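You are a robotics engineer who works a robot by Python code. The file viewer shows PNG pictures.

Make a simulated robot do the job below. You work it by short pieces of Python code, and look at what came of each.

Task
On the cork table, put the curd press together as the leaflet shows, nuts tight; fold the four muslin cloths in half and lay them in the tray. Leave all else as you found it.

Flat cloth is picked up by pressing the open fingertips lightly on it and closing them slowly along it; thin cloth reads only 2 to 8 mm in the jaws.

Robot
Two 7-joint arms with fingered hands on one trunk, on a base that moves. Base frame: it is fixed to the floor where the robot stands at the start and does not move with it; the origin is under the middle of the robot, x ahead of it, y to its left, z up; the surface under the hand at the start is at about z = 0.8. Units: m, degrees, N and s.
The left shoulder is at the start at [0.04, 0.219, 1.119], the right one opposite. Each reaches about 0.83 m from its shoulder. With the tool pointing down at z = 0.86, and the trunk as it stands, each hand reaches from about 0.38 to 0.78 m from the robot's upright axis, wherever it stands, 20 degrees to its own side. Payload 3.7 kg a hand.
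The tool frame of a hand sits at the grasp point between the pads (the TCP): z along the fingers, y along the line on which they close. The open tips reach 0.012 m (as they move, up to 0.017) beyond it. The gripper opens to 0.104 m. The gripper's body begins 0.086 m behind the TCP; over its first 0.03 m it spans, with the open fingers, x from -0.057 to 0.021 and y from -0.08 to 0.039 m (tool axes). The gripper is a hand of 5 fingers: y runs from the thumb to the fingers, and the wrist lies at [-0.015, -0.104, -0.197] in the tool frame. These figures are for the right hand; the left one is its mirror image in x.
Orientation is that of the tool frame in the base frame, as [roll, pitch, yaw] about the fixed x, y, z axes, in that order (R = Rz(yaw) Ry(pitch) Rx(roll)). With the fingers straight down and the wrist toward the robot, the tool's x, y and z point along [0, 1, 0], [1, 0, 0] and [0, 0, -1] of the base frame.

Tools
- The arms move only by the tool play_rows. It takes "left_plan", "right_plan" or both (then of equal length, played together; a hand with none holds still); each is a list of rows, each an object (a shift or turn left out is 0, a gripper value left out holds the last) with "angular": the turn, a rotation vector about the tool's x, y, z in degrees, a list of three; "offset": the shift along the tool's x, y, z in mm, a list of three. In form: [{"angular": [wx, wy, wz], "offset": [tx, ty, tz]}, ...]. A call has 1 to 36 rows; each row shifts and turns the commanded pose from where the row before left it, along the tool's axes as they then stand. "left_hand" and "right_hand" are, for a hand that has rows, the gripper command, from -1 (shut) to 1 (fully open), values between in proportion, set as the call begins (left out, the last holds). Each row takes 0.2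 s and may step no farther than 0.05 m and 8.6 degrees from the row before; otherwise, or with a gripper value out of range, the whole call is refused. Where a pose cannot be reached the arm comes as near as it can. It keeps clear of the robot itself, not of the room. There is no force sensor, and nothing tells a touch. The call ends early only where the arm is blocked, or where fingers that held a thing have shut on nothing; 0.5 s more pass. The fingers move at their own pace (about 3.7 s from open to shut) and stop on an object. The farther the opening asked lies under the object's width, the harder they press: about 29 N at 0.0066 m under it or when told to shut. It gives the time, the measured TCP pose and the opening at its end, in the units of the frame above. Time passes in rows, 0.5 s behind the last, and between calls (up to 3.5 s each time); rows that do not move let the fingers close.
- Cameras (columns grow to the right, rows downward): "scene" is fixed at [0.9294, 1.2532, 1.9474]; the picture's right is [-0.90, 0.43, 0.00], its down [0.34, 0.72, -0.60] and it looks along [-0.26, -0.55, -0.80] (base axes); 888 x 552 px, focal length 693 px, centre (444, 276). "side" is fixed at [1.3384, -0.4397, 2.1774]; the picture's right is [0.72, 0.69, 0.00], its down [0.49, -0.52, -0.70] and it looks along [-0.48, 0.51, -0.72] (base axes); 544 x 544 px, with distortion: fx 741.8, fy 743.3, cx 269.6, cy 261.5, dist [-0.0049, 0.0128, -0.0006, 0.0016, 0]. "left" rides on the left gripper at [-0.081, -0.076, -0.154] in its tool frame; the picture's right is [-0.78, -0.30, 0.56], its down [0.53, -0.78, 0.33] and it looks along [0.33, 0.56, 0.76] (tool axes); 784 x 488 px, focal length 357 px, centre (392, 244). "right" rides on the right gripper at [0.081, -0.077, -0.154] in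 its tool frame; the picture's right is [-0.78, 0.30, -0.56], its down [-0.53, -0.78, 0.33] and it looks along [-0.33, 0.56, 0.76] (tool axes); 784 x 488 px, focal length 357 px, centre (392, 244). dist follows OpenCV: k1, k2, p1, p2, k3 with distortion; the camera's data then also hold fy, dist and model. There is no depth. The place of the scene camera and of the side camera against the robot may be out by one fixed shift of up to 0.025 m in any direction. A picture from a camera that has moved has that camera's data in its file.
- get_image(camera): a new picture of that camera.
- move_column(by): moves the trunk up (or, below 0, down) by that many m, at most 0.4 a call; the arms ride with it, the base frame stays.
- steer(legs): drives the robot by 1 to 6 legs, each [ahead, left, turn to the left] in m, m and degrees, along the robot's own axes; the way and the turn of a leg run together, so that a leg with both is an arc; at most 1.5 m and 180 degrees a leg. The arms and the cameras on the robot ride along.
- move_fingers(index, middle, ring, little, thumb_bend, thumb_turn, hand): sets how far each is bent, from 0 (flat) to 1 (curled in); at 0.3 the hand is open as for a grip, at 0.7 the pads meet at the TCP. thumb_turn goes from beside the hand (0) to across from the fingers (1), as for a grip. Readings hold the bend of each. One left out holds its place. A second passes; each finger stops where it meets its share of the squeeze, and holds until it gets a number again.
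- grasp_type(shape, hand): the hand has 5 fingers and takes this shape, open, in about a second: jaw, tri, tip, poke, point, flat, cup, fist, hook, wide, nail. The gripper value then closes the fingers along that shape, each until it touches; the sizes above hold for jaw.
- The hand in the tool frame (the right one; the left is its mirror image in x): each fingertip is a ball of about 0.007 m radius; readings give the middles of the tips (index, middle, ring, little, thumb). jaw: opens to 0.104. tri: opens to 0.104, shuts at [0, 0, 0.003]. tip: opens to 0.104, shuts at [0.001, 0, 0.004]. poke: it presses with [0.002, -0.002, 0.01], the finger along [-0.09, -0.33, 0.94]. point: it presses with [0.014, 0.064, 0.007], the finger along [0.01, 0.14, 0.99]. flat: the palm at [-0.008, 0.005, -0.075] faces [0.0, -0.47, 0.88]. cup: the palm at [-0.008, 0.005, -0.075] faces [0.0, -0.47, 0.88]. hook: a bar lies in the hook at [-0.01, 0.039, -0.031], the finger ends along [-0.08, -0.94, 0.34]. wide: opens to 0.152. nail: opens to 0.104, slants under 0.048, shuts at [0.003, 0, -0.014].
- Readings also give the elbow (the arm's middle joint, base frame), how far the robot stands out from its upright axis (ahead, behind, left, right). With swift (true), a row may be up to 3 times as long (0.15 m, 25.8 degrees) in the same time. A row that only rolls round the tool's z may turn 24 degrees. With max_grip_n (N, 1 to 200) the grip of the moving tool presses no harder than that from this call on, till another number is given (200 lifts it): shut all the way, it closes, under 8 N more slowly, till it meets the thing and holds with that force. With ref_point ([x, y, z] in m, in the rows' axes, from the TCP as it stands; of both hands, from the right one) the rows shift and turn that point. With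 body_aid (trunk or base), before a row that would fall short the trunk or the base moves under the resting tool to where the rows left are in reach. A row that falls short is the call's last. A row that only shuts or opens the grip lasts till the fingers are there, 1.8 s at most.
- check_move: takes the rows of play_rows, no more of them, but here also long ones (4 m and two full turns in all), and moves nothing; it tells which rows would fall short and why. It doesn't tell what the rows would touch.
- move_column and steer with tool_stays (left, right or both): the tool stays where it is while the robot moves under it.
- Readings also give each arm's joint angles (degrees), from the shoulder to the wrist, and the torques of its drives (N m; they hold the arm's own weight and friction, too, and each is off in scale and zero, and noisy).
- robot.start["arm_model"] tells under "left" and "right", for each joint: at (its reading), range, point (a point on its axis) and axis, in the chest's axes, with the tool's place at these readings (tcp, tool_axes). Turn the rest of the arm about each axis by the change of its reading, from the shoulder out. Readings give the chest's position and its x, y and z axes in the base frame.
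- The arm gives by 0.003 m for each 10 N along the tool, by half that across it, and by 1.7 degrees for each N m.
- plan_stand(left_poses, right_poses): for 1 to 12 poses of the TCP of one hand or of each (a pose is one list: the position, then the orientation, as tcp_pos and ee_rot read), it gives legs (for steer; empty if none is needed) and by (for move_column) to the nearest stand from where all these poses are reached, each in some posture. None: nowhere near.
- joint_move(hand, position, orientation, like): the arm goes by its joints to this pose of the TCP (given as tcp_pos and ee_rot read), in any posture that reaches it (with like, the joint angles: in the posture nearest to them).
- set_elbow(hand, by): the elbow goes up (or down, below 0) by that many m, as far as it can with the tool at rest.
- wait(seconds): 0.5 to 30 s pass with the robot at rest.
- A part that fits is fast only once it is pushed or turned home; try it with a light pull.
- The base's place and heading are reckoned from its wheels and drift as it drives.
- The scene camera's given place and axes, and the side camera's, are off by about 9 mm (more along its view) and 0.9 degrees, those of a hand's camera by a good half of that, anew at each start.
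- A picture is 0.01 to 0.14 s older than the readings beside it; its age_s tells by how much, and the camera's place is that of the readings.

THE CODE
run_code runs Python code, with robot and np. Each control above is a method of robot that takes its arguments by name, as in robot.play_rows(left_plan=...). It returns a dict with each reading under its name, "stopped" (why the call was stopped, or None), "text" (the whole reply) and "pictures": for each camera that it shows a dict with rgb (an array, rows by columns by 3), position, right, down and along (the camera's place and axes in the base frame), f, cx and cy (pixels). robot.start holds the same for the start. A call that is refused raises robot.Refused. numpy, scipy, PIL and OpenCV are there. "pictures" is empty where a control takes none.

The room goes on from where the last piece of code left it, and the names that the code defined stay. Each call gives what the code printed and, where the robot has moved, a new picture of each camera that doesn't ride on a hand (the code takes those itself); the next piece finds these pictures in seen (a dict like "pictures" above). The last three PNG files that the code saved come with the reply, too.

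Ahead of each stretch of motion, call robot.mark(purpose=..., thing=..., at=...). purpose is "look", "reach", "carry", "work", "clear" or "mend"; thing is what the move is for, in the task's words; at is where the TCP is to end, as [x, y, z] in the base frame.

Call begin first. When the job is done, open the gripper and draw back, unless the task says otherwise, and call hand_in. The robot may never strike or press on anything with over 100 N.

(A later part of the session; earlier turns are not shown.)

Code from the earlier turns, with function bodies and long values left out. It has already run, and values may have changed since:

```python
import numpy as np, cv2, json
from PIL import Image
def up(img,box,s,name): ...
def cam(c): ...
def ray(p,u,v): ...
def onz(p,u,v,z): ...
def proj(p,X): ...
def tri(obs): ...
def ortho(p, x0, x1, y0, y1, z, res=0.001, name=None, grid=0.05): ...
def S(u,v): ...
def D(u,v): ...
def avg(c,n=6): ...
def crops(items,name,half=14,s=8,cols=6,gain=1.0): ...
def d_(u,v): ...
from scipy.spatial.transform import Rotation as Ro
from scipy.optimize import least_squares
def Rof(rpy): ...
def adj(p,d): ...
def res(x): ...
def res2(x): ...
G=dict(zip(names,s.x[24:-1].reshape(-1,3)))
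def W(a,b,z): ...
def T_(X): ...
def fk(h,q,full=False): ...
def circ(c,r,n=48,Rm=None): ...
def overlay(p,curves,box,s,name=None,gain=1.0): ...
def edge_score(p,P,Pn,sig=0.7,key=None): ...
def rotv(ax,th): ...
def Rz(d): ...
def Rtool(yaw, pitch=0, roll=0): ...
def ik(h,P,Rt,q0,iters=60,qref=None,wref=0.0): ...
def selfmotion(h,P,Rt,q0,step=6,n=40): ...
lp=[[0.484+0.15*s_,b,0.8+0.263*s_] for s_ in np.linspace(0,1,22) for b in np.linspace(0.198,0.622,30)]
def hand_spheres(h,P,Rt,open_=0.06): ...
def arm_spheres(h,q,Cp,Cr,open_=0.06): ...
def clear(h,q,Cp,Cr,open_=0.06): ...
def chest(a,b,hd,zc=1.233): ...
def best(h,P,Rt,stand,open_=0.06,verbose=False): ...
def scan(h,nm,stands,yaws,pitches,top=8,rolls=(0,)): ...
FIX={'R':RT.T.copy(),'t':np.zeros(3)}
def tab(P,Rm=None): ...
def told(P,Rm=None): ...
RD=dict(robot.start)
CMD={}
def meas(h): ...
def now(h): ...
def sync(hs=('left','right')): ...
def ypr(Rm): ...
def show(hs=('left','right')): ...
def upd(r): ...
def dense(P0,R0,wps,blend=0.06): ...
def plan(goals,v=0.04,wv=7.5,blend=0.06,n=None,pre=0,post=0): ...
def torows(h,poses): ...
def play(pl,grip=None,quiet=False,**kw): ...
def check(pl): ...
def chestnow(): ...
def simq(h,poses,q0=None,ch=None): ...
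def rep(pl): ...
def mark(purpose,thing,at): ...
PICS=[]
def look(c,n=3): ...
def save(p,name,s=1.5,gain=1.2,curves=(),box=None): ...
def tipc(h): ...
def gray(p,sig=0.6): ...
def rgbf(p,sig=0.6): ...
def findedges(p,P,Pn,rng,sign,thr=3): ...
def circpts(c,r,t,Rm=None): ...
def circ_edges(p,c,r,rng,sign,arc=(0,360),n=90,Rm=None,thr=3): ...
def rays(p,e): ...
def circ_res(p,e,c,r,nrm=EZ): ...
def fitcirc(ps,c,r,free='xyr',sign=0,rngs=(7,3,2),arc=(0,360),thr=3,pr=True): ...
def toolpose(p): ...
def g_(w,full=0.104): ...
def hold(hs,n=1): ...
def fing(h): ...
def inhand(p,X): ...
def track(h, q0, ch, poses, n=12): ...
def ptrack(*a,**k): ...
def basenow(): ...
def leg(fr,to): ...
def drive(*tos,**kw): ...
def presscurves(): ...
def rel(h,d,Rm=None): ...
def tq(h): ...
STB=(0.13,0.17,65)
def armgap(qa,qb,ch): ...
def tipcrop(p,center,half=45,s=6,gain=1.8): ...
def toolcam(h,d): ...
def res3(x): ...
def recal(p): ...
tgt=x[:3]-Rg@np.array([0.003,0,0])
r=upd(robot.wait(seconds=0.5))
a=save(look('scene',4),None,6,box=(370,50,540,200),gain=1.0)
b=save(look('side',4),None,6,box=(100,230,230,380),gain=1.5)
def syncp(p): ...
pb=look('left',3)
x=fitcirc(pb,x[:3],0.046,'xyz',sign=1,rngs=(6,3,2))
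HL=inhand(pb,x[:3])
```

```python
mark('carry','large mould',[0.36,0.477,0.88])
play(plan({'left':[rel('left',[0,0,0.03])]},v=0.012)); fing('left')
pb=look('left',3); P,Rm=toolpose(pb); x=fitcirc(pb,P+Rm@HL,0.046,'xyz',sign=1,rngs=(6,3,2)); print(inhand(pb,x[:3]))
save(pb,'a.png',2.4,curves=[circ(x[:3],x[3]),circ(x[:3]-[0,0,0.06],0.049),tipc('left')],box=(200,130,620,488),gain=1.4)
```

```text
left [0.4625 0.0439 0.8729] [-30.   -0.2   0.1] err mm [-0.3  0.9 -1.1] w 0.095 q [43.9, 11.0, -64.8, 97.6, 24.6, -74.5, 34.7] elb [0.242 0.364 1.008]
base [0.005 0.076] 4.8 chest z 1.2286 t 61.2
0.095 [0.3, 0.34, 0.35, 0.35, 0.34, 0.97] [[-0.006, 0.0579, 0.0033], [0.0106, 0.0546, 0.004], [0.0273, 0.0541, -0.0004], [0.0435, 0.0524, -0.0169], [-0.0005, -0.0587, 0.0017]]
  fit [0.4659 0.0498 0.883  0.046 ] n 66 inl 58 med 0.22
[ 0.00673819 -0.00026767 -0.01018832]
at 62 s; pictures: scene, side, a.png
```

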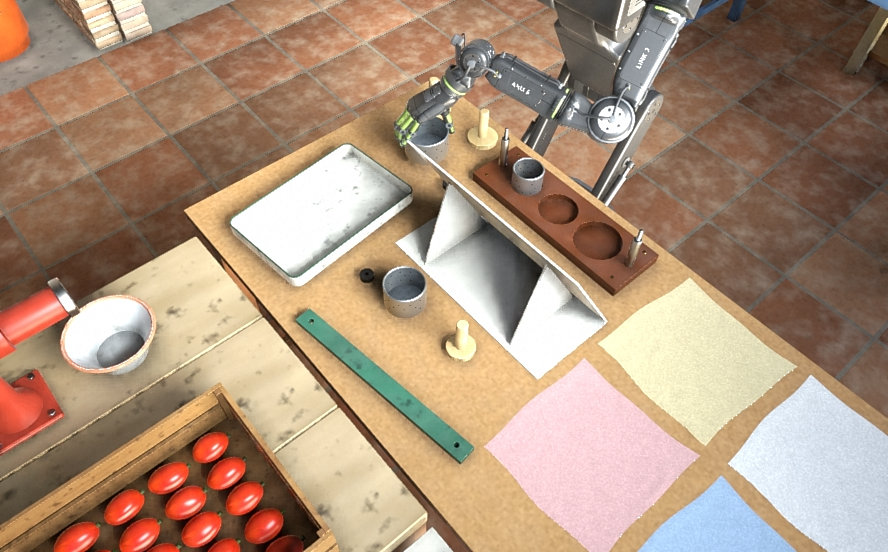

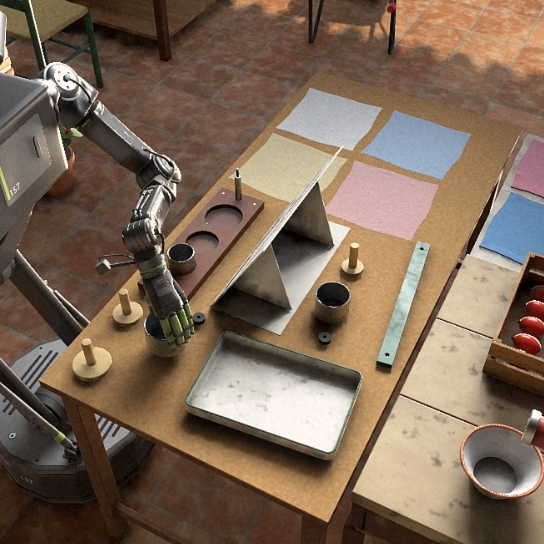

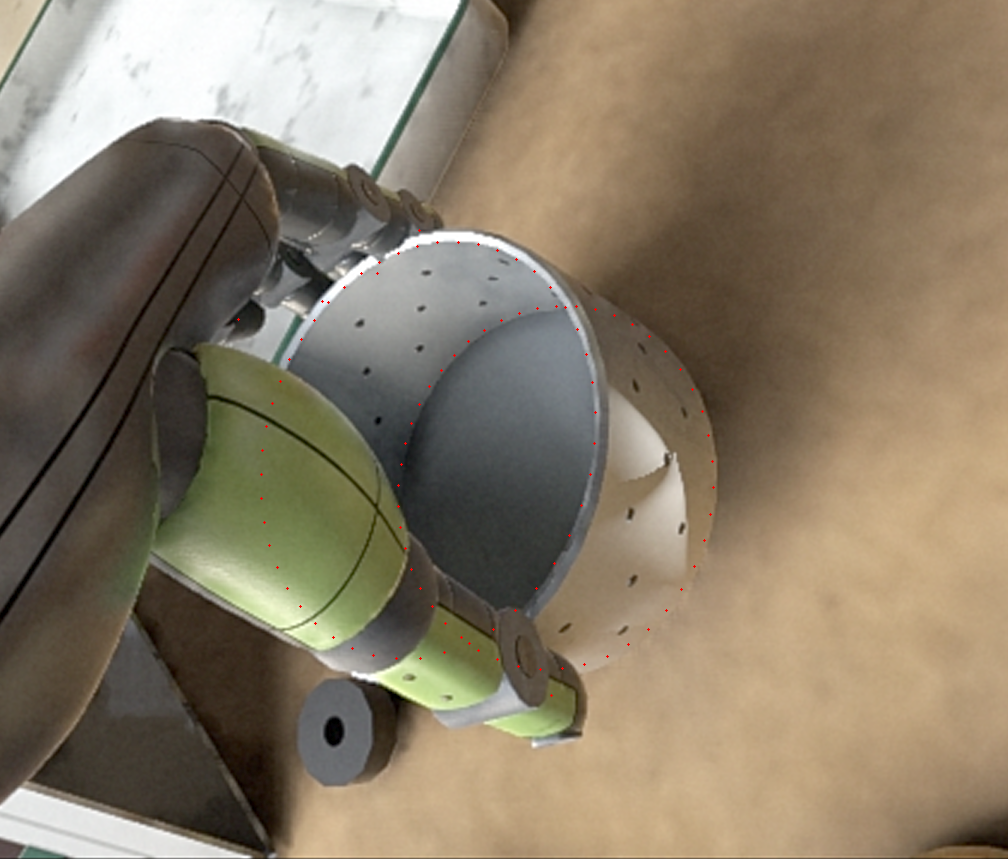

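```python
def fitcyl(p,c,specs,tilt=(0,0),rngs=(6,3,2),free=(0,1,2,3,4),pr=True):
    # specs: (dz, r, sign, arc); c = centre at dz 0; tilt about table a,b axes (deg)
    x=np.r_[np.array(c)*1000,tilt].astype(float); free=list(free)
    def geo(x): 
        Rm=Ro.from_rotvec(np.radians([x[3],x[4],0])).as_matrix(); return x[:3]/1000,Rm
    for rng in rngs:
        c_,Rm=geo(x); E=[circ_edges(p,c_+Rm[:,2]*dz,r,rng,sg,arc,n=max(10,int((arc[1]-arc[0])/4)),Rm=Rm,thr=1.5) for dz,r,sg,arc in specs]
        def f(y):
            z=x.copy();z[free]=y;c_,Rm=geo(z)
            return np.concatenate([circ_res(p,e,c_+Rm[:,2]*sp[0],sp[1],Rm[:,2]) for e,sp in zip(E,specs) if len(e)])*1000
        s_=least_squares(f,x[free],loss='cauchy',f_scale=0.3); x[free]=s_.x
    c_,Rm=geo(x); rr=f(s_.x)
    if pr: print('  cyl',c_.round(4),'tilt',x[3:].round(1),'n',[len(e) for e in E],'inl',(abs(rr)<0.5).sum())
    return c_,Rm,[circ(c_+Rm[:,2]*dz,r,Rm=Rm) for dz,r,_,_ in specs]
def camdir(p,c):
    d=p['position']-c; return np.degrees(np.arctan2(d[1],d[0]))
def mouldpose(p,c,ri,Hm=0.058,tilt=(0,0),**k):
    a=camdir(p,c); 
    arc=(a-70,a+45) if p['cam']=='right' else (a-20,a+75)
    return fitcyl(p,c,[(0,ri,1,(0,360)),(-Hm,ri+0.003,0,arc),(-Hm+0.003,ri,0,(a+120,a+240))],tilt,**k)
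ims=[]
for pp in (PICS[-2],PICS[-1],look('left',3)):
    P,Rm=toolpose(pp); c_,Rc,cu=mouldpose(pp,P+Rm@HL,0.046); print(inhand(pp,c_).round(4),inhand(pp,c_-0.058*Rc[:,2]).round(4))
    ims.append(save(pp,None,2.2,curves=cu,box=(280,200,520,440),gain=1.4))
Image.fromarray(np.hstack(ims)).save('a.png')
```

```text
cyl [0.4654 0.0487 0.856 ] tilt [-0. -1.] n [72, 23, 26] inl 99
[ 0.006  -0.001  -0.0121] [ 0.0064 -0.0001  0.0459]
  cyl [0.4644 0.0497 0.885 ] tilt [-0.8  1.2] n [72, 23, 29] inl 105
[ 0.0059 -0.0015 -0.0122] [ 0.0046 -0.002   0.0458]
  cyl [0.4646 0.0497 0.8847] tilt [-1.   1.1] n [69, 22, 27] inl 105
[ 0.006  -0.0014 -0.0119] [ 0.0045 -0.0016  0.0461]
at 65 s; pictures: a.png
```

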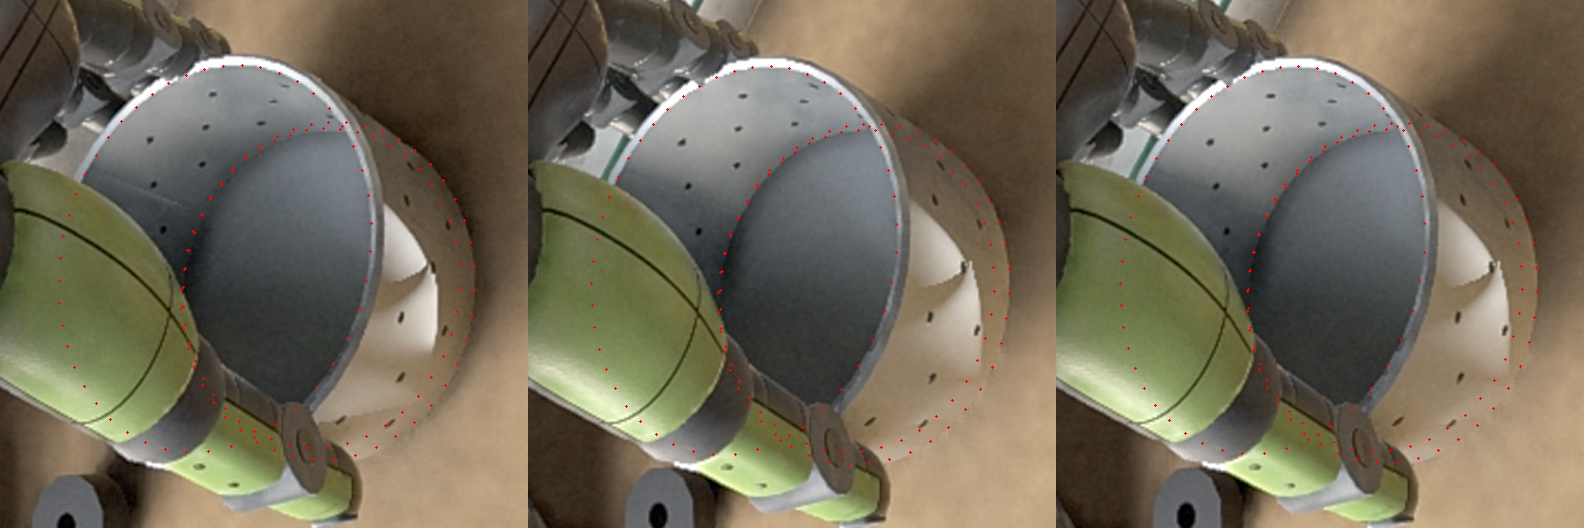

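```python
HLb=np.array([0.0048,-0.0015,0.046]); Rg=Rtool(0)
tgt=np.array([0.359,0.478,0.842])-Rg@HLb; print(tgt)
syncp(PICS[-1])
mark('carry','large mould',tgt)
pl=plan({'left':[([0.455,0.055,0.985],Rtool(-28)),([0.39,0.3,1.0],Rtool(-12)),([tgt[0],tgt[1]-0.01,0.97],Rg),(tgt,Rg)]},v=0.032,blend=0.04); rep(pl)
play(pl); fing('left')
pc=look('left',3); P,Rm=toolpose(pc); syncp(pc); print(P.round(4))
c_,Rc,cu=mouldpose(pc,P+Rm@np.array([0.006,-0.0015,-0.012]),0.046); bot=c_-0.058*Rc[:,2]; print('bottom',bot.round(4),inhand(pc,bot).round(4))
xM=fitcirc(pc,[0.359,0.365,0.823],0.0432,'xyz',sign=0,rngs=(8,3,2))
xL=fitcirc(pc,[xM[0],xM[1]+0.1133,xM[2]],0.051,'xy',sign=0,rngs=(4,3,2),arc=(190,320))
save(pc,'a.png',2.4,curves=cu+[circ(xM[:3],xM[3]),circ(xL[:3],xL[3])],box=(250,100,784,488),gain=1.4)
```

```text
[0.3605 0.4732 0.888 ]
left 21 rows; max ik err 0.0001 min leaflet clr 0.081 q end [ -3.  84. -24. 121.  43. -41.  47.] elbow end [0.01 0.61 1.19] min margin 9
every row is in reach
left fingertips at the last pose, as now bent (base frame): [[0.283, 0.559, 0.884], [0.275, 0.575, 0.883], [0.271, 0.59, 0.887], [0.266, 0.605, 0.904], [0.169, 0.535, 0.885]]
left [0.3602 0.4724 0.8871] [-0.3  0.1  0.1] err mm [-0.3 -0.8 -0.9] w 0.095 q [0.7, 84.6, -27.9, 122.0, 41.4, -41.1, 48.2] elb [0.012 0.616 1.19 ]
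base [0.005 0.076] 4.8 chest z 1.2283 t 70.6
0.095 [0.31, 0.34, 0.35, 0.35, 0.34, 0.97] [[-0.0063, 0.0566, 0.0033], [0.0106, 0.0546, 0.004], [0.0273, 0.0541, -0.0004], [0.0435, 0.0524, -0.0169], [-0.0005, -0.0587, 0.0017]]
[0.36   0.4726 0.8874]
  cyl [0.3585 0.4786 0.8998] tilt [-1.   0.2] n [72, 23, 27] inl 95
bottom [0.3583 0.4776 0.8418] [ 0.0049 -0.0019  0.0456]
  fit [0.3568 0.3706 0.825  0.0432] n 87 inl 79 med 0.15
  fit [0.3564 0.4824 0.825  0.051 ] n 69 inl 59 med 0.17
at 72 s; pictures: scene, side, a.png
```

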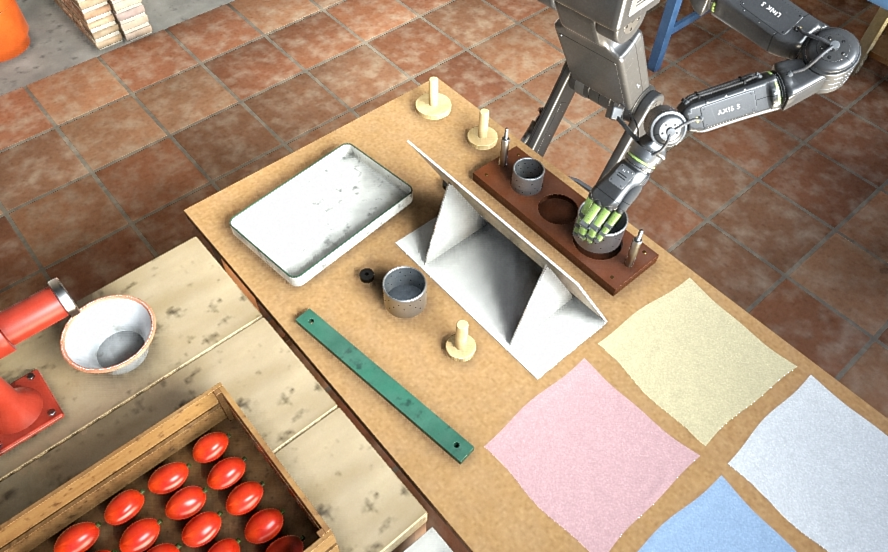

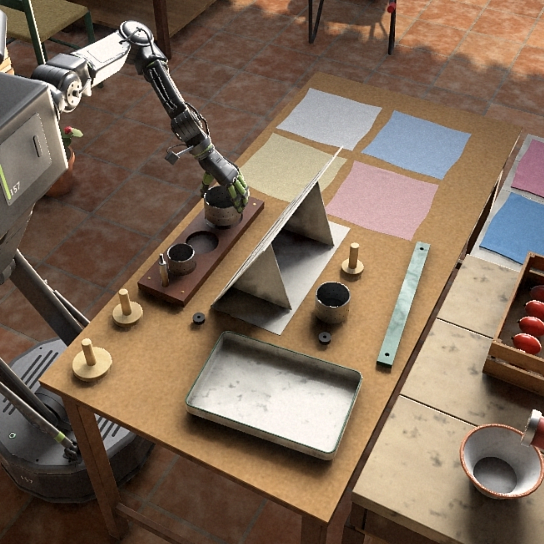

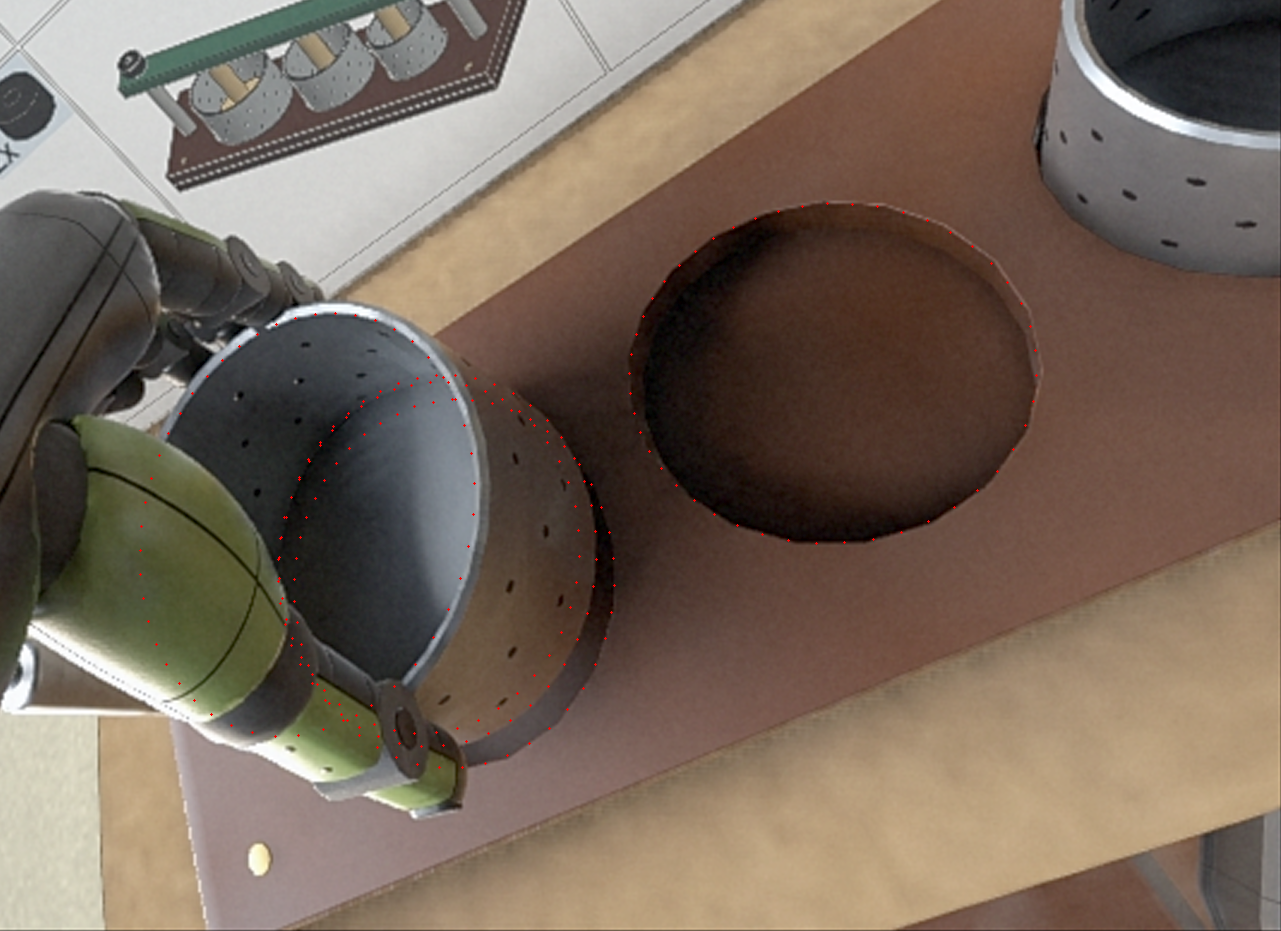

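```python
d=np.array([0.3564-bot[0],0.4827-bot[1],0])
mark('carry','large mould',rel('left',d+[0,0,-0.031])[0]); t0=tq('left')
play(plan({'left':[rel('left',d+[0,0,-0.007]),rel('left',d+[0,0,-0.031])]},v=0.006,blend=0.003)); fing('left'); print(tq('left')-t0)
pd=look('left',3); P,Rm=toolpose(pd)
c_,Rc,cu=mouldpose(pd,P+Rm@np.array([0.006,-0.0015,-0.012]),0.046); print(inhand(pd,c_).round(4))
save(pd,'a.png',2.4,curves=[],box=(250,100,784,488),gain=1.4)
```

```text
left [0.359  0.478  0.8585] [-0.3  0.3  0.2] err mm [0.9 0.3 2.1] w 0.095 q [-0.9, 81.1, -29.4, 118.3, 37.6, -38.7, 47.4] elb [0.011 0.612 1.17 ]
base [0.005 0.076] 4.8 chest z 1.2284 t 74.1
0.095 [0.31, 0.34, 0.35, 0.35, 0.34, 0.97] [[-0.0056, 0.0577, 0.0032], [0.0106, 0.0546, 0.004], [0.0273, 0.0541, -0.0004], [0.0435, 0.0524, -0.0169], [0.0001, -0.0589, 0.001]]
[-2.52 -0.32 -1.54  0.18  0.13 -0.07  0.03]
  cyl [0.3568 0.4834 0.8729] tilt [0.6 0.1] n [73, 23, 27] inl 92
[ 0.0056 -0.0024 -0.0144]
at 75 s; pictures: scene, side, a.png
```

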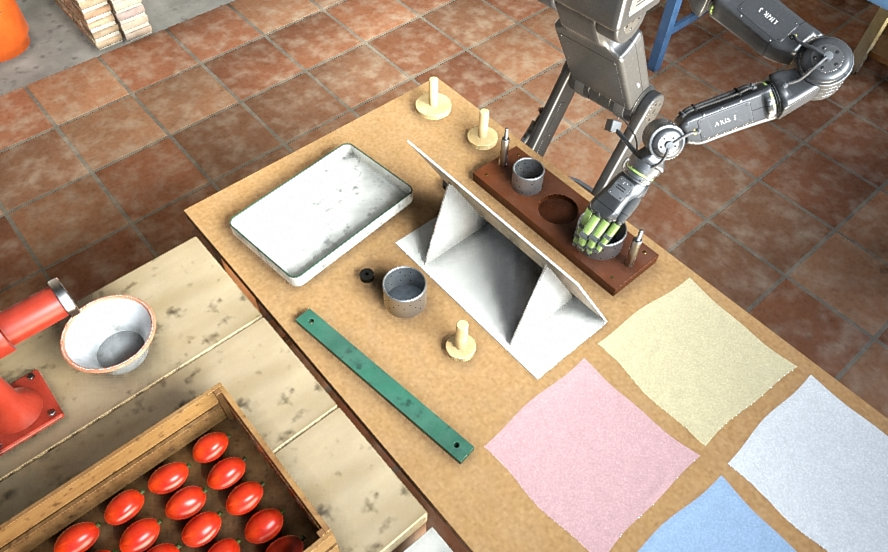

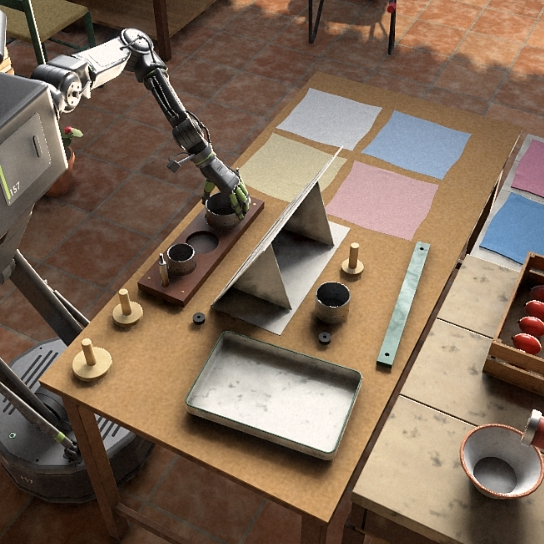

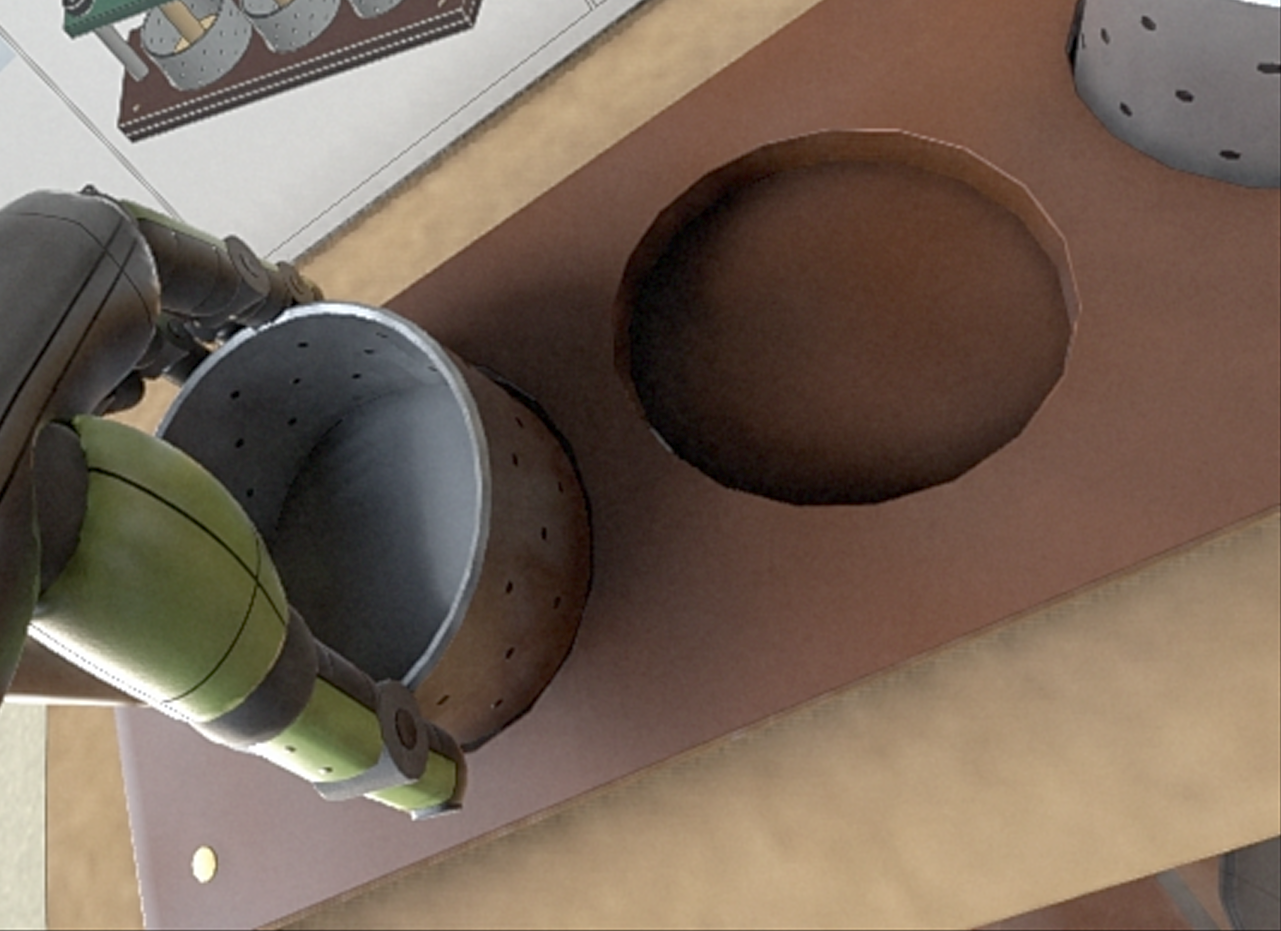

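```python
mark('clear','large mould',[0.35,0.50,1.02])
play(plan({'left':[rel('left',[0,0,0.002])]},n=1,post=2),grip={'left':g_(0.122,0.152)},quiet=True); fing('left')
play(plan({'left':[rel('left',[0,0,0.09]),([0.35,0.50,1.02],Rtool(0))]},v=0.035))
pe=look('left',3); save(pe,'a.png',1.5)
for stand in[(-0.04,0.2,10),(-0.05,0.18,12),(-0.06,0.22,8)]:
  for yw in(-30,50):
    ch=chest(*stand,1.228); print(stand,yw)
    ptrack('right',[70,10,-90,100,35,-80,80],ch,[([0.36,0.363,0.98],Rtool(20)),([0.323,0.076,0.99],Rtool(yw)),([0.323,0.076,0.87],Rtool(yw)),([0.337,-0.08,0.99],Rtool(yw)),([0.337,-0.08,0.87],Rtool(yw)),([0.36,0.477,1.03],Rtool(30)),([0.36,0.477,0.89],Rtool(30))])
```

```text
0.1346 [0.23, 0.26, 0.24, 0.23, 0.0, 1.0] [[-0.0056, 0.0711, -0.0061], [0.0117, 0.0668, -0.0014], [0.0288, 0.0677, -0.0052], [0.0439, 0.062, -0.0234], [0.0, -0.0729, -0.0052]]
left [0.3499 0.5009 1.0191] [ 0.4  0.1 -0.1] err mm [-0.1  0.9 -0.9] w 0.1235 q [9.3, 113.5, -28.1, 126.8, 72.9, -30.0, 41.3] elb [-0.006  0.594  1.349]
base [0.005 0.076] 4.8 chest z 1.2289 t 79.5
(-0.04, 0.2, 10) -30
    q [ 75.   6. -86. 106.  40. -94.  85.] err 0.0 margin 21 j 6 clr 0.078 elb [0.34 0.03 1.15]
    q [  86.   42.  -97.  143.   56. -115.  137.] err 0.0 margin 0 j 6 clr 0.132 elb [ 0.32 -0.16  1.21]
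    q [  73.   40. -112.  134.   33. -105.  140.] err 0.0 margin 1 j 6 clr 0.184 elb [ 0.31 -0.16  1.15]
    q [  95.   85. -108.  144.   44.  -92.  105.] err 0.032 margin 0 j 4 clr 0.196 elb [ 0.14 -0.31  1.23]
    q [  78.   76. -121.  137.   20.  -82.  120.] err 0.028 margin 0 j 4 clr 0.289 elb [ 0.18 -0.3   1.2 ]
    q [ 92. -11. -93.  82.  57. -78.  78.] err 0.0 margin 4 j 4 clr 0.129 elb [0.32 0.12 1.24]
    q [  79.  -13. -105.   76.   44.  -67.   84.] err 0.0 margin 10 j 2 clr 0.084 elb [0.31 0.13 1.16]
(-0.04, 0.2, 10) 50
    q [ 75.   6. -86. 106.  40. -94.  85.] err 0.0 margin 21 j 6 clr 0.078 elb [0.34 0.03 1.15]
    q [ 75.  76. -85. 143.  61. -55.  33.] err 0.0 margin 1 j 4 clr 0.132 elb [ 0.18 -0.29  1.2 ]
    q [ 58.  70. -94. 133.  34. -42.  41.] err 0.0 margin 2 j 4 clr 0.143 elb [ 0.19 -0.28  1.16]
    q [ 74. 103. -86. 130.  96. -43. -18.] err 0.0 margin 9 j 4 clr 0.155 elb [ 0.04 -0.33  1.24]
    q [  64.   94. -100.  122.   81.  -22.  -15.] err 0.0 margin 14 j 4 clr 0.253 elb [ 0.09 -0.33  1.22]
    q [ 83. -12. -83.  82.  46. -86.  72.] err 0.0 margin 8 j 4 clr 0.124 elb [0.32 0.12 1.19]
    q [ 70. -12. -95.  76.  35. -73.  76.] err 0.0 margin 11 j 2 clr 0.084 elb [0.3  0.12 1.12]
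(-0.05, 0.18, 12) -30
    q [ 76.   5. -86. 102.  40. -93.  85.] err 0.0 margin 22 j 6 clr 0.091 elb [0.34 0.03 1.15]
    q [  87.   40.  -98.  141.   58. -115.  139.] err 0.0 margin 0 j 6 clr 0.132 elb [ 0.32 -0.16  1.21]
    q [  74.   38. -112.  131.   36. -106.  142.] err 0.0 margin 1 j 6 clr 0.184 elb [ 0.32 -0.15  1.15]
    q [  96.   82. -108.  144.   45.  -95.  109.] err 0.03 margin 0 j 4 clr 0.196 elb [ 0.16 -0.32  1.23]
    q [  79.   74. -121.  137.   22.  -84.  123.] err 0.026 margin 0 j 4 clr 0.289 elb [ 0.2 -0.3  1.2]
    q [ 93. -13. -93.  77.  58. -76.  77.] err 0.0 margin 5 j 4 clr 0.129 elb [0.31 0.12 1.24]
    q [  79.  -15. -105.   70.   46.  -66.   82.] err 0.0 margin 8 j 2 clr 0.084 elb [0.3  0.13 1.16]
(-0.05, 0.18, 12) 50
    q [ 76.   5. -86. 102.  40. -93.  85.] err 0.0 margin 22 j 6 clr 0.091 elb [0.34 0.03 1.15]
    q [ 75.  74. -85. 142.  59. -57.  37.] err 0.0 margin 2 j 4 clr 0.132 elb [ 0.2 -0.3  1.2]
    q [ 58.  69. -93. 132.  32. -45.  44.] err 0.0 margin 2 j 4 clr 0.143 elb [ 0.2  -0.29  1.16]
    q [ 73. 103. -85. 132.  92. -43. -12.] err 0.0 margin 8 j 4 clr 0.155 elb [ 0.05 -0.35  1.24]
    q [  63.   93. -100.  123.   73.  -22.   -6.] err 0.0 margin 13 j 4 clr 0.253 elb [ 0.1  -0.34  1.22]
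    q [ 83. -13. -83.  77.  46. -84.  70.] err 0.0 margin 9 j 4 clr 0.124 elb [0.31 0.12 1.19]
    q [ 70. -13. -94.  70.  36. -72.  75.] err 0.0 margin 10 j 2 clr 0.084 elb [0.29 0.12 1.12]
(-0.06, 0.22, 8) -30
    q [ 76.   8. -86. 105.  40. -91.  82.] err 0.0 margin 24 j 6 clr 0.09 elb [0.32 0.03 1.15]
    q [  79.   46.  -89.  140.   50. -115.  125.] err 0.0 margin 0 j 6 clr 0.132 elb [ 0.27 -0.18  1.18]
    q [  66.   45. -103.  131.   29. -104.  128.] err 0.0 margin 1 j 6 clr 0.184 elb [ 0.25 -0.17  1.13]
    q [ 83.  85. -94. 142.  44. -89.  98.] err 0.0 margin 2 j 4 clr 0.196 elb [ 0.1  -0.3   1.22]
    q [  68.   77. -106.  132.   22.  -78.  112.] err 0.0 margin 3 j 4 clr 0.289 elb [ 0.13 -0.28  1.19]
    q [ 87.  -9. -88.  82.  52. -80.  72.] err 0.0 margin 8 j 4 clr 0.129 elb [0.31 0.12 1.22]
    q [ 74. -11. -99.  76.  40. -68.  77.] err 0.0 margin 12 j 2 clr 0.084 elb [0.29 0.12 1.14]
(-0.06, 0.22, 8) 50
    q [ 76.   8. -86. 105.  40. -91.  82.] err 0.0 margin 24 j 6 clr 0.09 elb [0.32 0.03 1.15]
    q [ 76.  76. -85. 137.  67. -52.  25.] err 0.0 margin 7 j 4 clr 0.132 elb [ 0.15 -0.28  1.21]
    q [ 60.  70. -93. 128.  43. -39.  32.] err 0.0 margin 7 j 4 clr 0.143 elb [ 0.16 -0.27  1.16]
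    q [ 76.  98. -86. 123. 100. -46. -23.] err 0.0 margin 15 j 4 clr 0.155 elb [ 0.03 -0.31  1.23]
    q [ 66.  90. -99. 115.  93. -25. -27.] err 0.0 margin 21 j 4 clr 0.253 elb [ 0.07 -0.31  1.22]
    q [ 83. -10. -83.  82.  47. -84.  69.] err 0.0 margin 13 j 4 clr 0.124 elb [0.3  0.12 1.19]
    q [ 70. -10. -94.  76.  36. -71.  73.] err 0.0 margin 13 j 2 clr 0.084 elb [0.29 0.12 1.12]
at 81 s; pictures: scene, side, a.png
```

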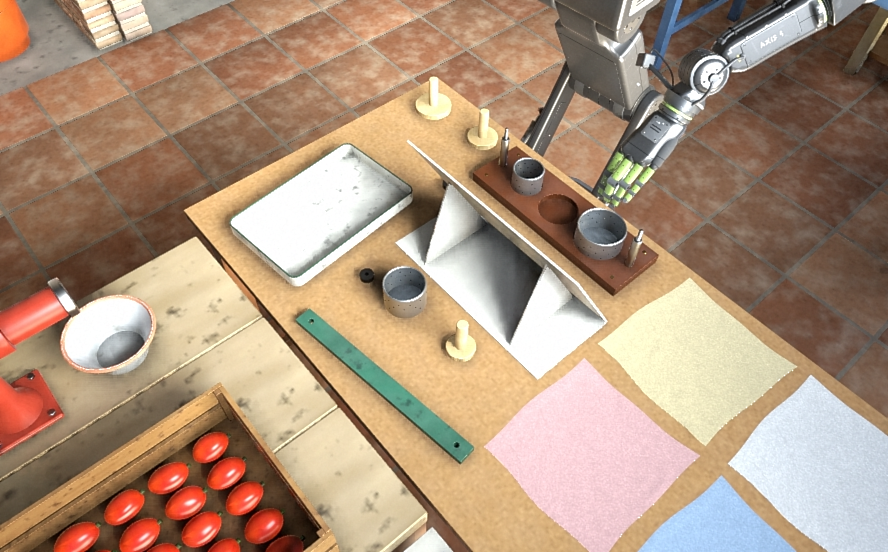

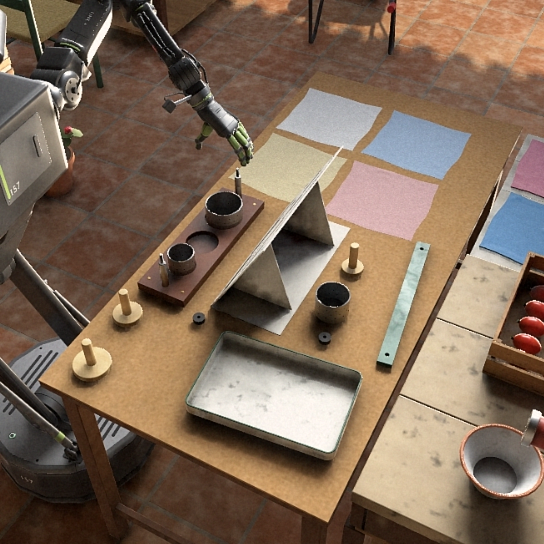

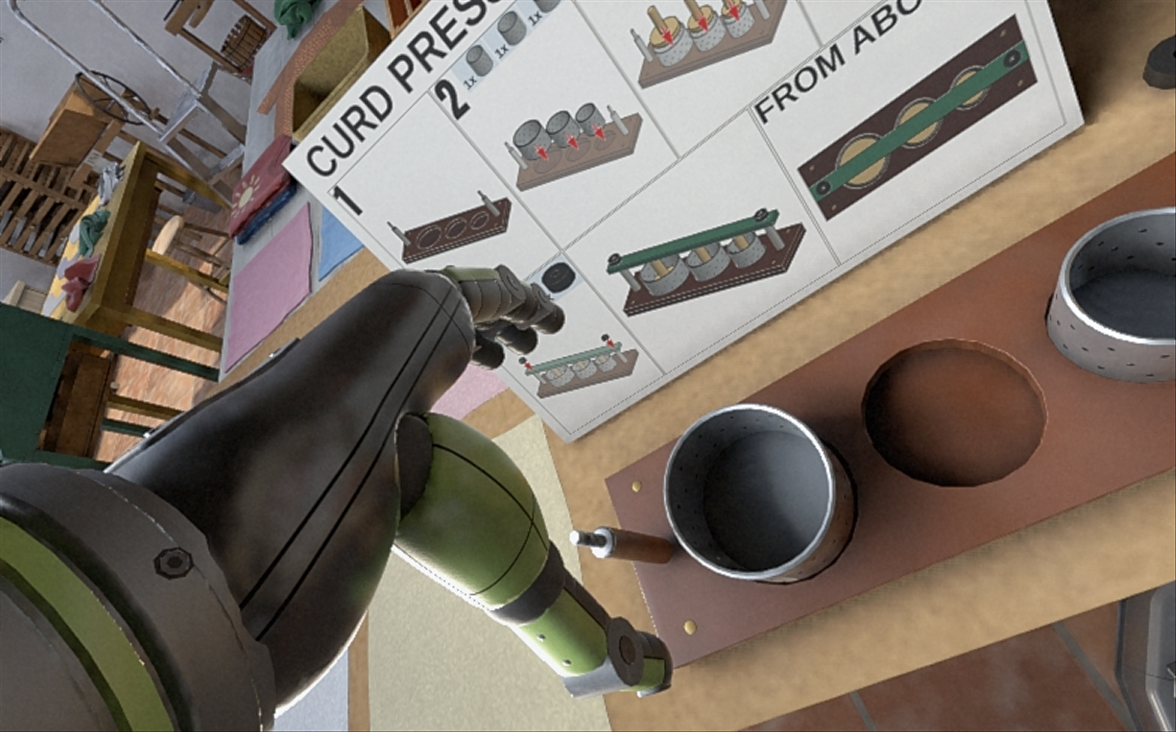

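```python
def sweep(tos,n=12):
    fr=basenow(); zc=RD['chest position'][2]; out=[]
    for to in tos:
        lg=leg(fr,to)
        for s_ in np.linspace(0,1,n):
            th=np.radians(lg[2]*s_); V=np.eye(2) if abs(th)<1e-4 else np.array([[np.sin(th),np.cos(th)-1],[1-np.cos(th),np.sin(th)]])/th
            xy=fr[:2]+Rz(fr[2])[:2,:2]@V@(np.array(lg[:2])*s_); ch=chest(*xy,fr[2]+lg[2]*s_,zc)
            out.append([*xy,min(clear(h,RD[h+'_joint angles'],*ch) for h in('left','right')),np.hypot(max(0.285-xy[0],xy[0]-0.33,0),max(xy[1]+0.095,-0.14-xy[1],0))-0.255])
        fr=np.array(to,float)
    out=np.array(out); print('sweep: leaflet clr',out[:,2].min().round(3),'leg clr',out[:,3].min().round(3),'max a',out[:,0].max().round(3)); return out
sweep([STB])
mark('reach','middle mould',[0.77,0.22,1.11])
drive(STB)
pr=look('right',3)
def scenecurves():
    cu=[circ([0.755,0.329,0.86],0.038),circ([0.741,0.481,0.887],0.009,12),circ([0.741,0.481,0.814],0.028)]
    cu+=[T_(G[k]) for k in G]+[np.array(lp)[::3]]
    return cu
save(pr,'a.png',1.6,curves=scenecurves())
```

```text
sweep: leaflet clr 0.106 leg clr 0.031 max a 0.13
legs [[0.1635, 0.0058, 60.2]]
left [-0.0739  0.6811  1.0192] [61.1  0.2  0. ] err mm [0. 0. 0.] w 0.1235 q [9.3, 113.5, -28.0, 126.9, 72.8, -30.1, 41.4] elb [-0.328  0.416  1.349]
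right [0.7618 0.233  1.1091] [ 1.131e+02 -1.000e-01 -1.000e-01] err mm [0. 0. 0.] w 0.0958 q [76.3, 103.1, -65.8, 83.7, 125.2, -84.9, -63.9] elb [ 0.607 -0.055  1.25 ]
base [0.126 0.174] 66.1 chest z 1.2288 t 84.3
at 85 s; pictures: scene, side, a.png
```

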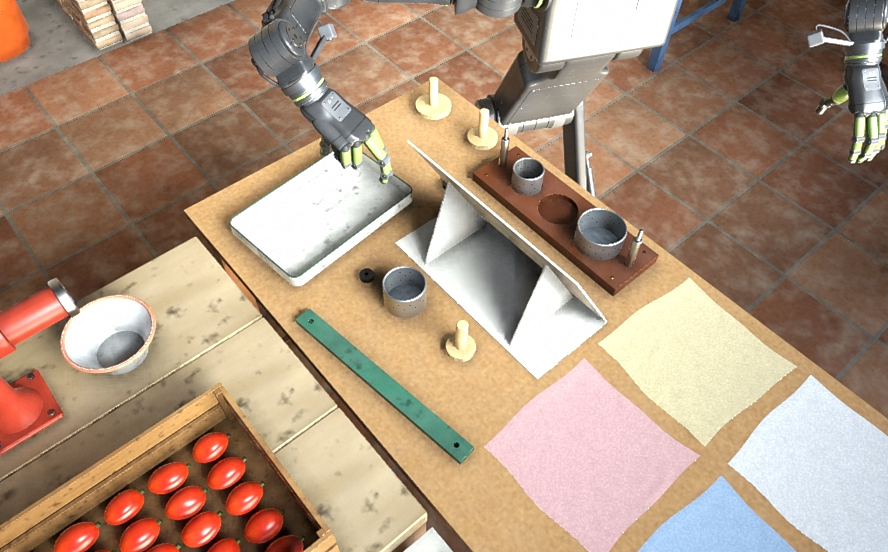

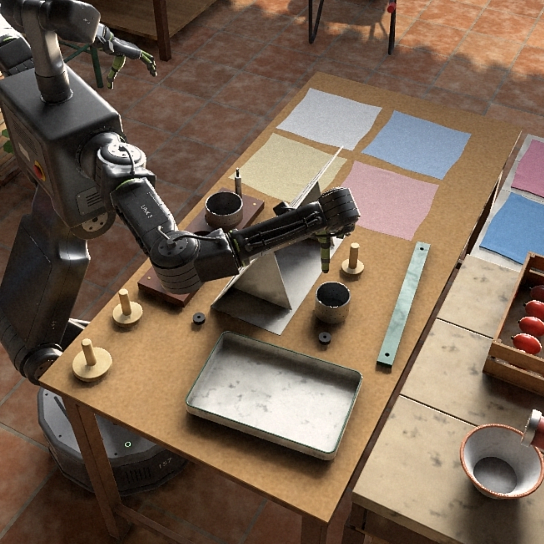

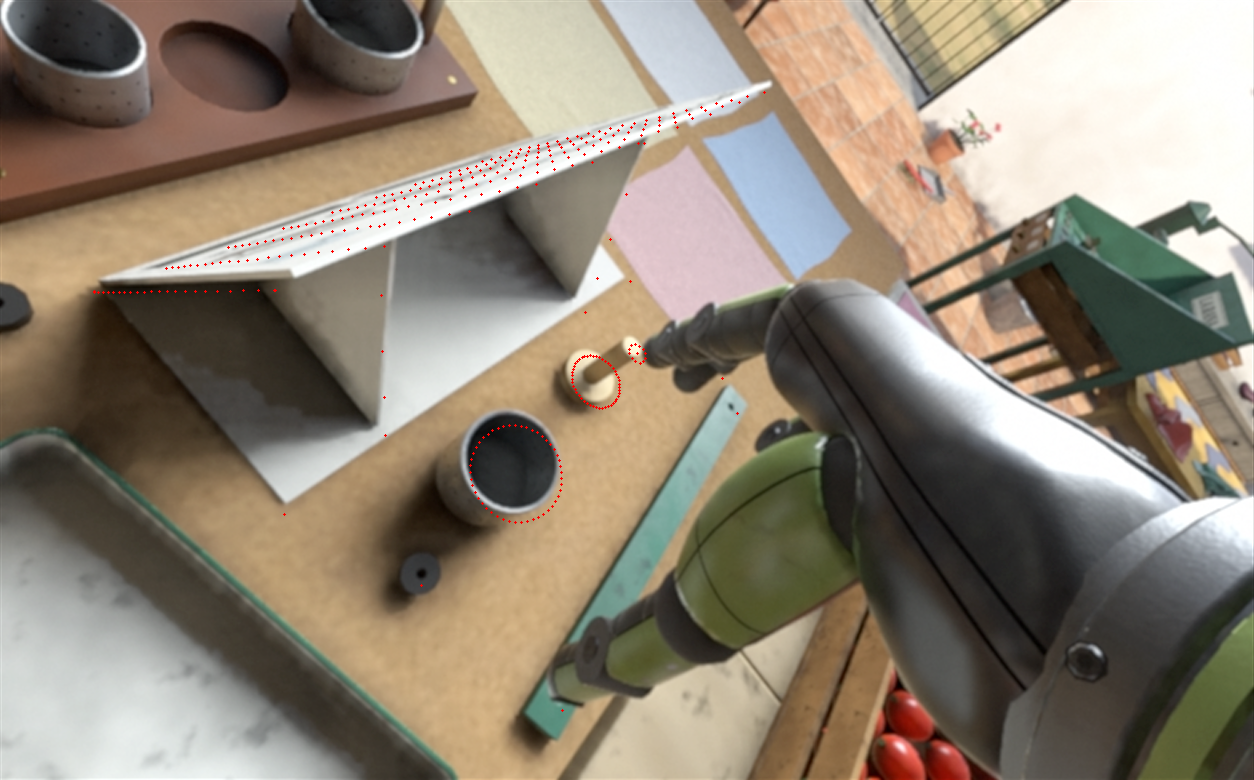

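```python
LM={k:T_(v) for k,v in G.items()}
def reloc(obs,rot=True,apply=True):
    # obs: list of (pic, X, (u,v)); pictures taken at this stand
    def f(y):
        Rr=Rz(y[2]); r=[]
        for p,X,uv in obs: r+=list(proj(p,Rr.T@(np.array(X)-np.r_[y[:2]/1000,0]-[0.5,0.3,0])+[0.5,0.3,0])[0]-uv)
        return np.r_[r,y[2]/(1.0 if rot else 0.01)]
    s_=least_squares(f,np.zeros(3),loss='soft_l1'); y=s_.x; print('reloc',y.round(2),'res px',f(y)[:-1].round(1))
    if apply: shiftfix(y,[o[0] for o in obs])
def shiftfix(y,pics):
    Rr=Rz(y[2]);c=np.array([0.5,0.3,0]); t=c-Rr@c+np.r_[np.array(y[:2])/1000,0]
    FIX['R']=Rr@FIX['R'];FIX['t']=Rr@FIX['t']+t
    for p in {id(p):p for p in pics}.values(): p['fix']=(FIX['R'].copy(),FIX['t'].copy());recal(p)
s_=1.6
reloc([(pr,LM[k],np.array(uv)/s_) for k,uv in {'st1':(286,502),'st3':(102,284),'nut2':(421,573),'folS':(632,346),'st2':(623,276),'bh2':(731,405),'ltop':(293,275)}.items()])
show(['right'])
x=fitcirc(pr,[0.755,0.329,0.86],0.038,'xyr',sign=1,rngs=(6,3,2))
save(pr,'a.png',1.6,curves=scenecurves())
Rg=Rtool(112); tgt=np.r_[(x[:3]-Rg@np.array([-0.002,0,0]))[:2],0.90]
pl=plan({'right':[([tgt[0]+0.01,tgt[1]-0.02,1.0],Rg),(tgt,Rg)]},v=0.03); rep(pl)
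```

```text
reloc [ 3.97 -6.2  -0.26] res px [ 2.5  0.9 -0.7 -0.4  2.8  0.3  3.9 -0.5  4.9 -0.7  4.2  0.3 -3.8 -0.4]
right [0.7654 0.2256 1.1091] [ 1.128e+02 -1.000e-01 -1.000e-01] err mm [0. 0. 0.] w 0.0958 q [76.3, 103.1, -65.8, 83.7, 125.2, -84.9, -63.9] elb [ 0.609 -0.061  1.25 ]
base [0.13  0.169] 65.8 chest z 1.2288 t 84.3
  fit [0.7489 0.3252 0.86   0.0371] n 90 inl 90 med 0.1
right 10 rows; max ik err 0.0002 min leaflet clr 0.042 q end [ 63.  87. -87.  82. 131. -49. -74.] elbow end [0.65 0.01 1.21] min margin 32
every row is in reach
right fingertips at the last pose, as now bent (base frame): [[0.589, 0.555, 0.896], [0.604, 0.566, 0.895], [0.656, 0.523, 0.954], [0.666, 0.529, 0.961], [0.668, 0.466, 0.898]]
at 88 s; pictures: scene, side, a.png
```

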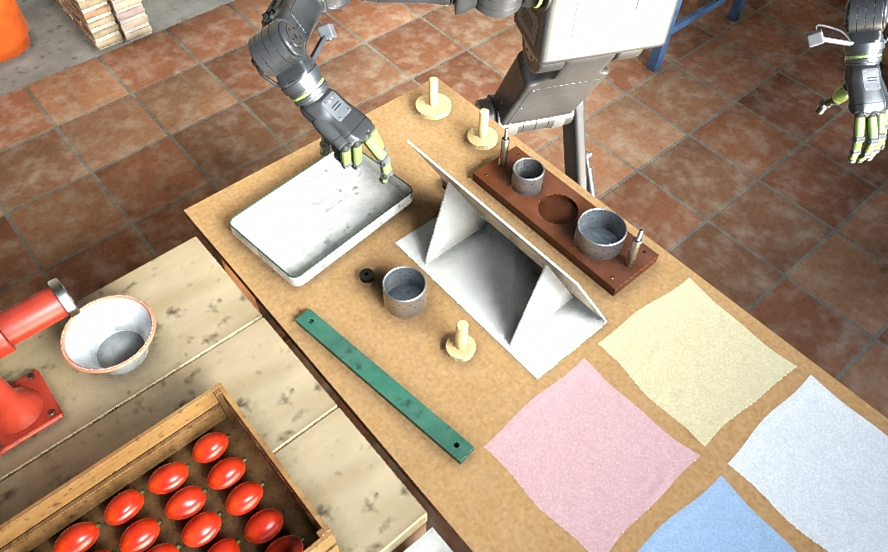

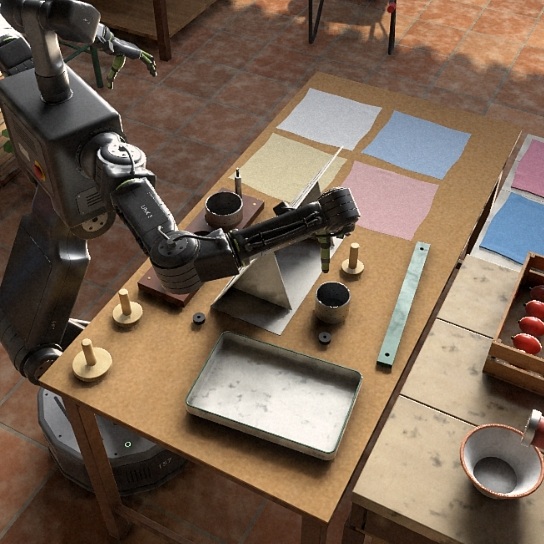

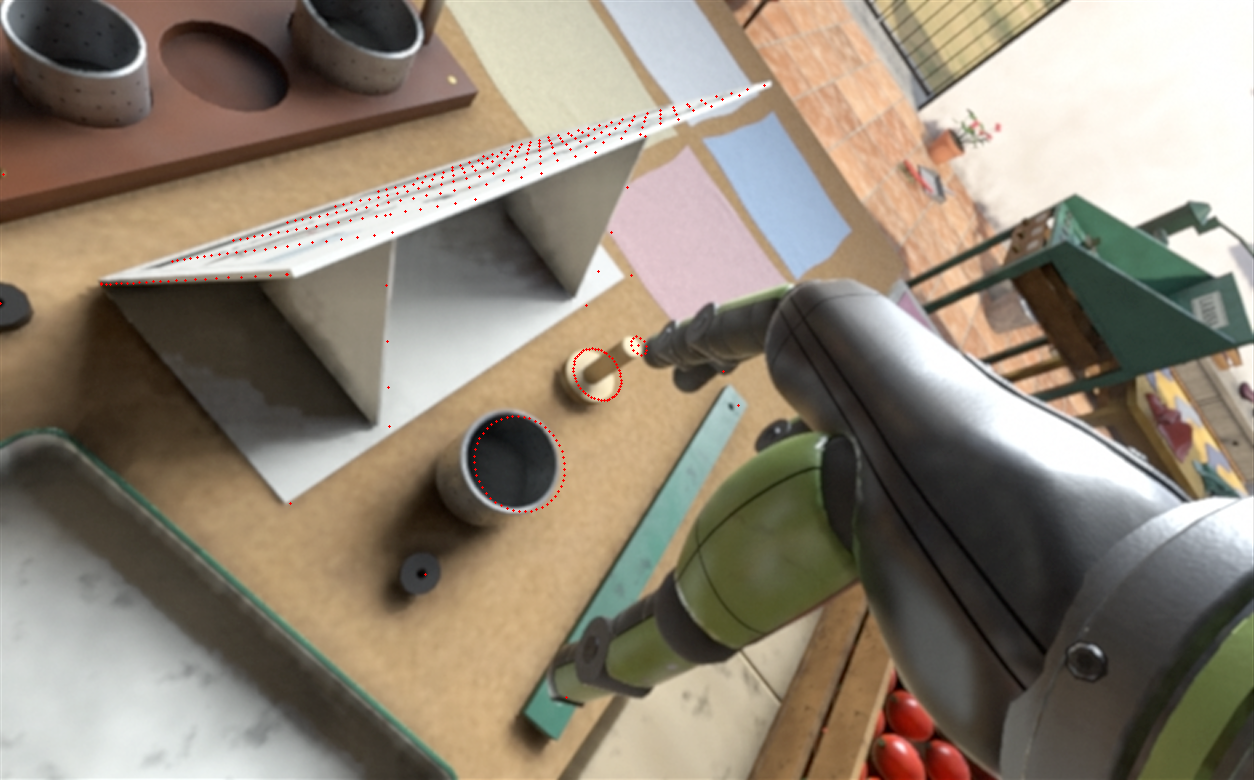

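```python
mark('reach','middle mould',tgt)
play(pl,grip={'right':1})
pa=look('right',3); syncp(pa); print(toolpose(pa)[0].round(4),ypr(toolpose(pa)[1]).round(1),'clr',clear('right',RD['right_joint angles'],*chestnow()))
x=fitcirc(pa,x[:3],0.038,'xyz',sign=1,rngs=(10,4,2))
x2=fitcirc([pr,pa],x[:3],0.038,'xyzr',sign=1,rngs=(5,3,2))
c_,Rc,cu=mouldpose(pa,x[:3],0.038)
save(pa,'a.png',1.6,curves=cu+[tipc('right')])
```

```text
right [0.7479 0.3254 0.8992] [ 1.12e+02 -2.00e-01 -1.00e-01] err mm [ 0.8  0.9 -0.8] w 0.0958 q [60.3, 87.2, -83.9, 81.4, 131.2, -49.2, -74.2] elb [0.646 0.012 1.214]
base [0.13  0.169] 65.8 chest z 1.2288 t 91.1
[0.7476 0.326  0.8998] [ 1.12e+02 -1.00e-01 -2.00e-01] clr 0.04404129673910672
  fit [0.7473 0.3265 0.8592 0.038 ] n 90 inl 72 med 0.17
  fit [0.7491 0.3276 0.8552 0.0376] n 168 inl 130 med 0.16
  cyl [0.7472 0.3259 0.8603] tilt [-0.7  2.6] n [90, 24, 28] inl 108
at 92 s; pictures: scene, side, a.png
```

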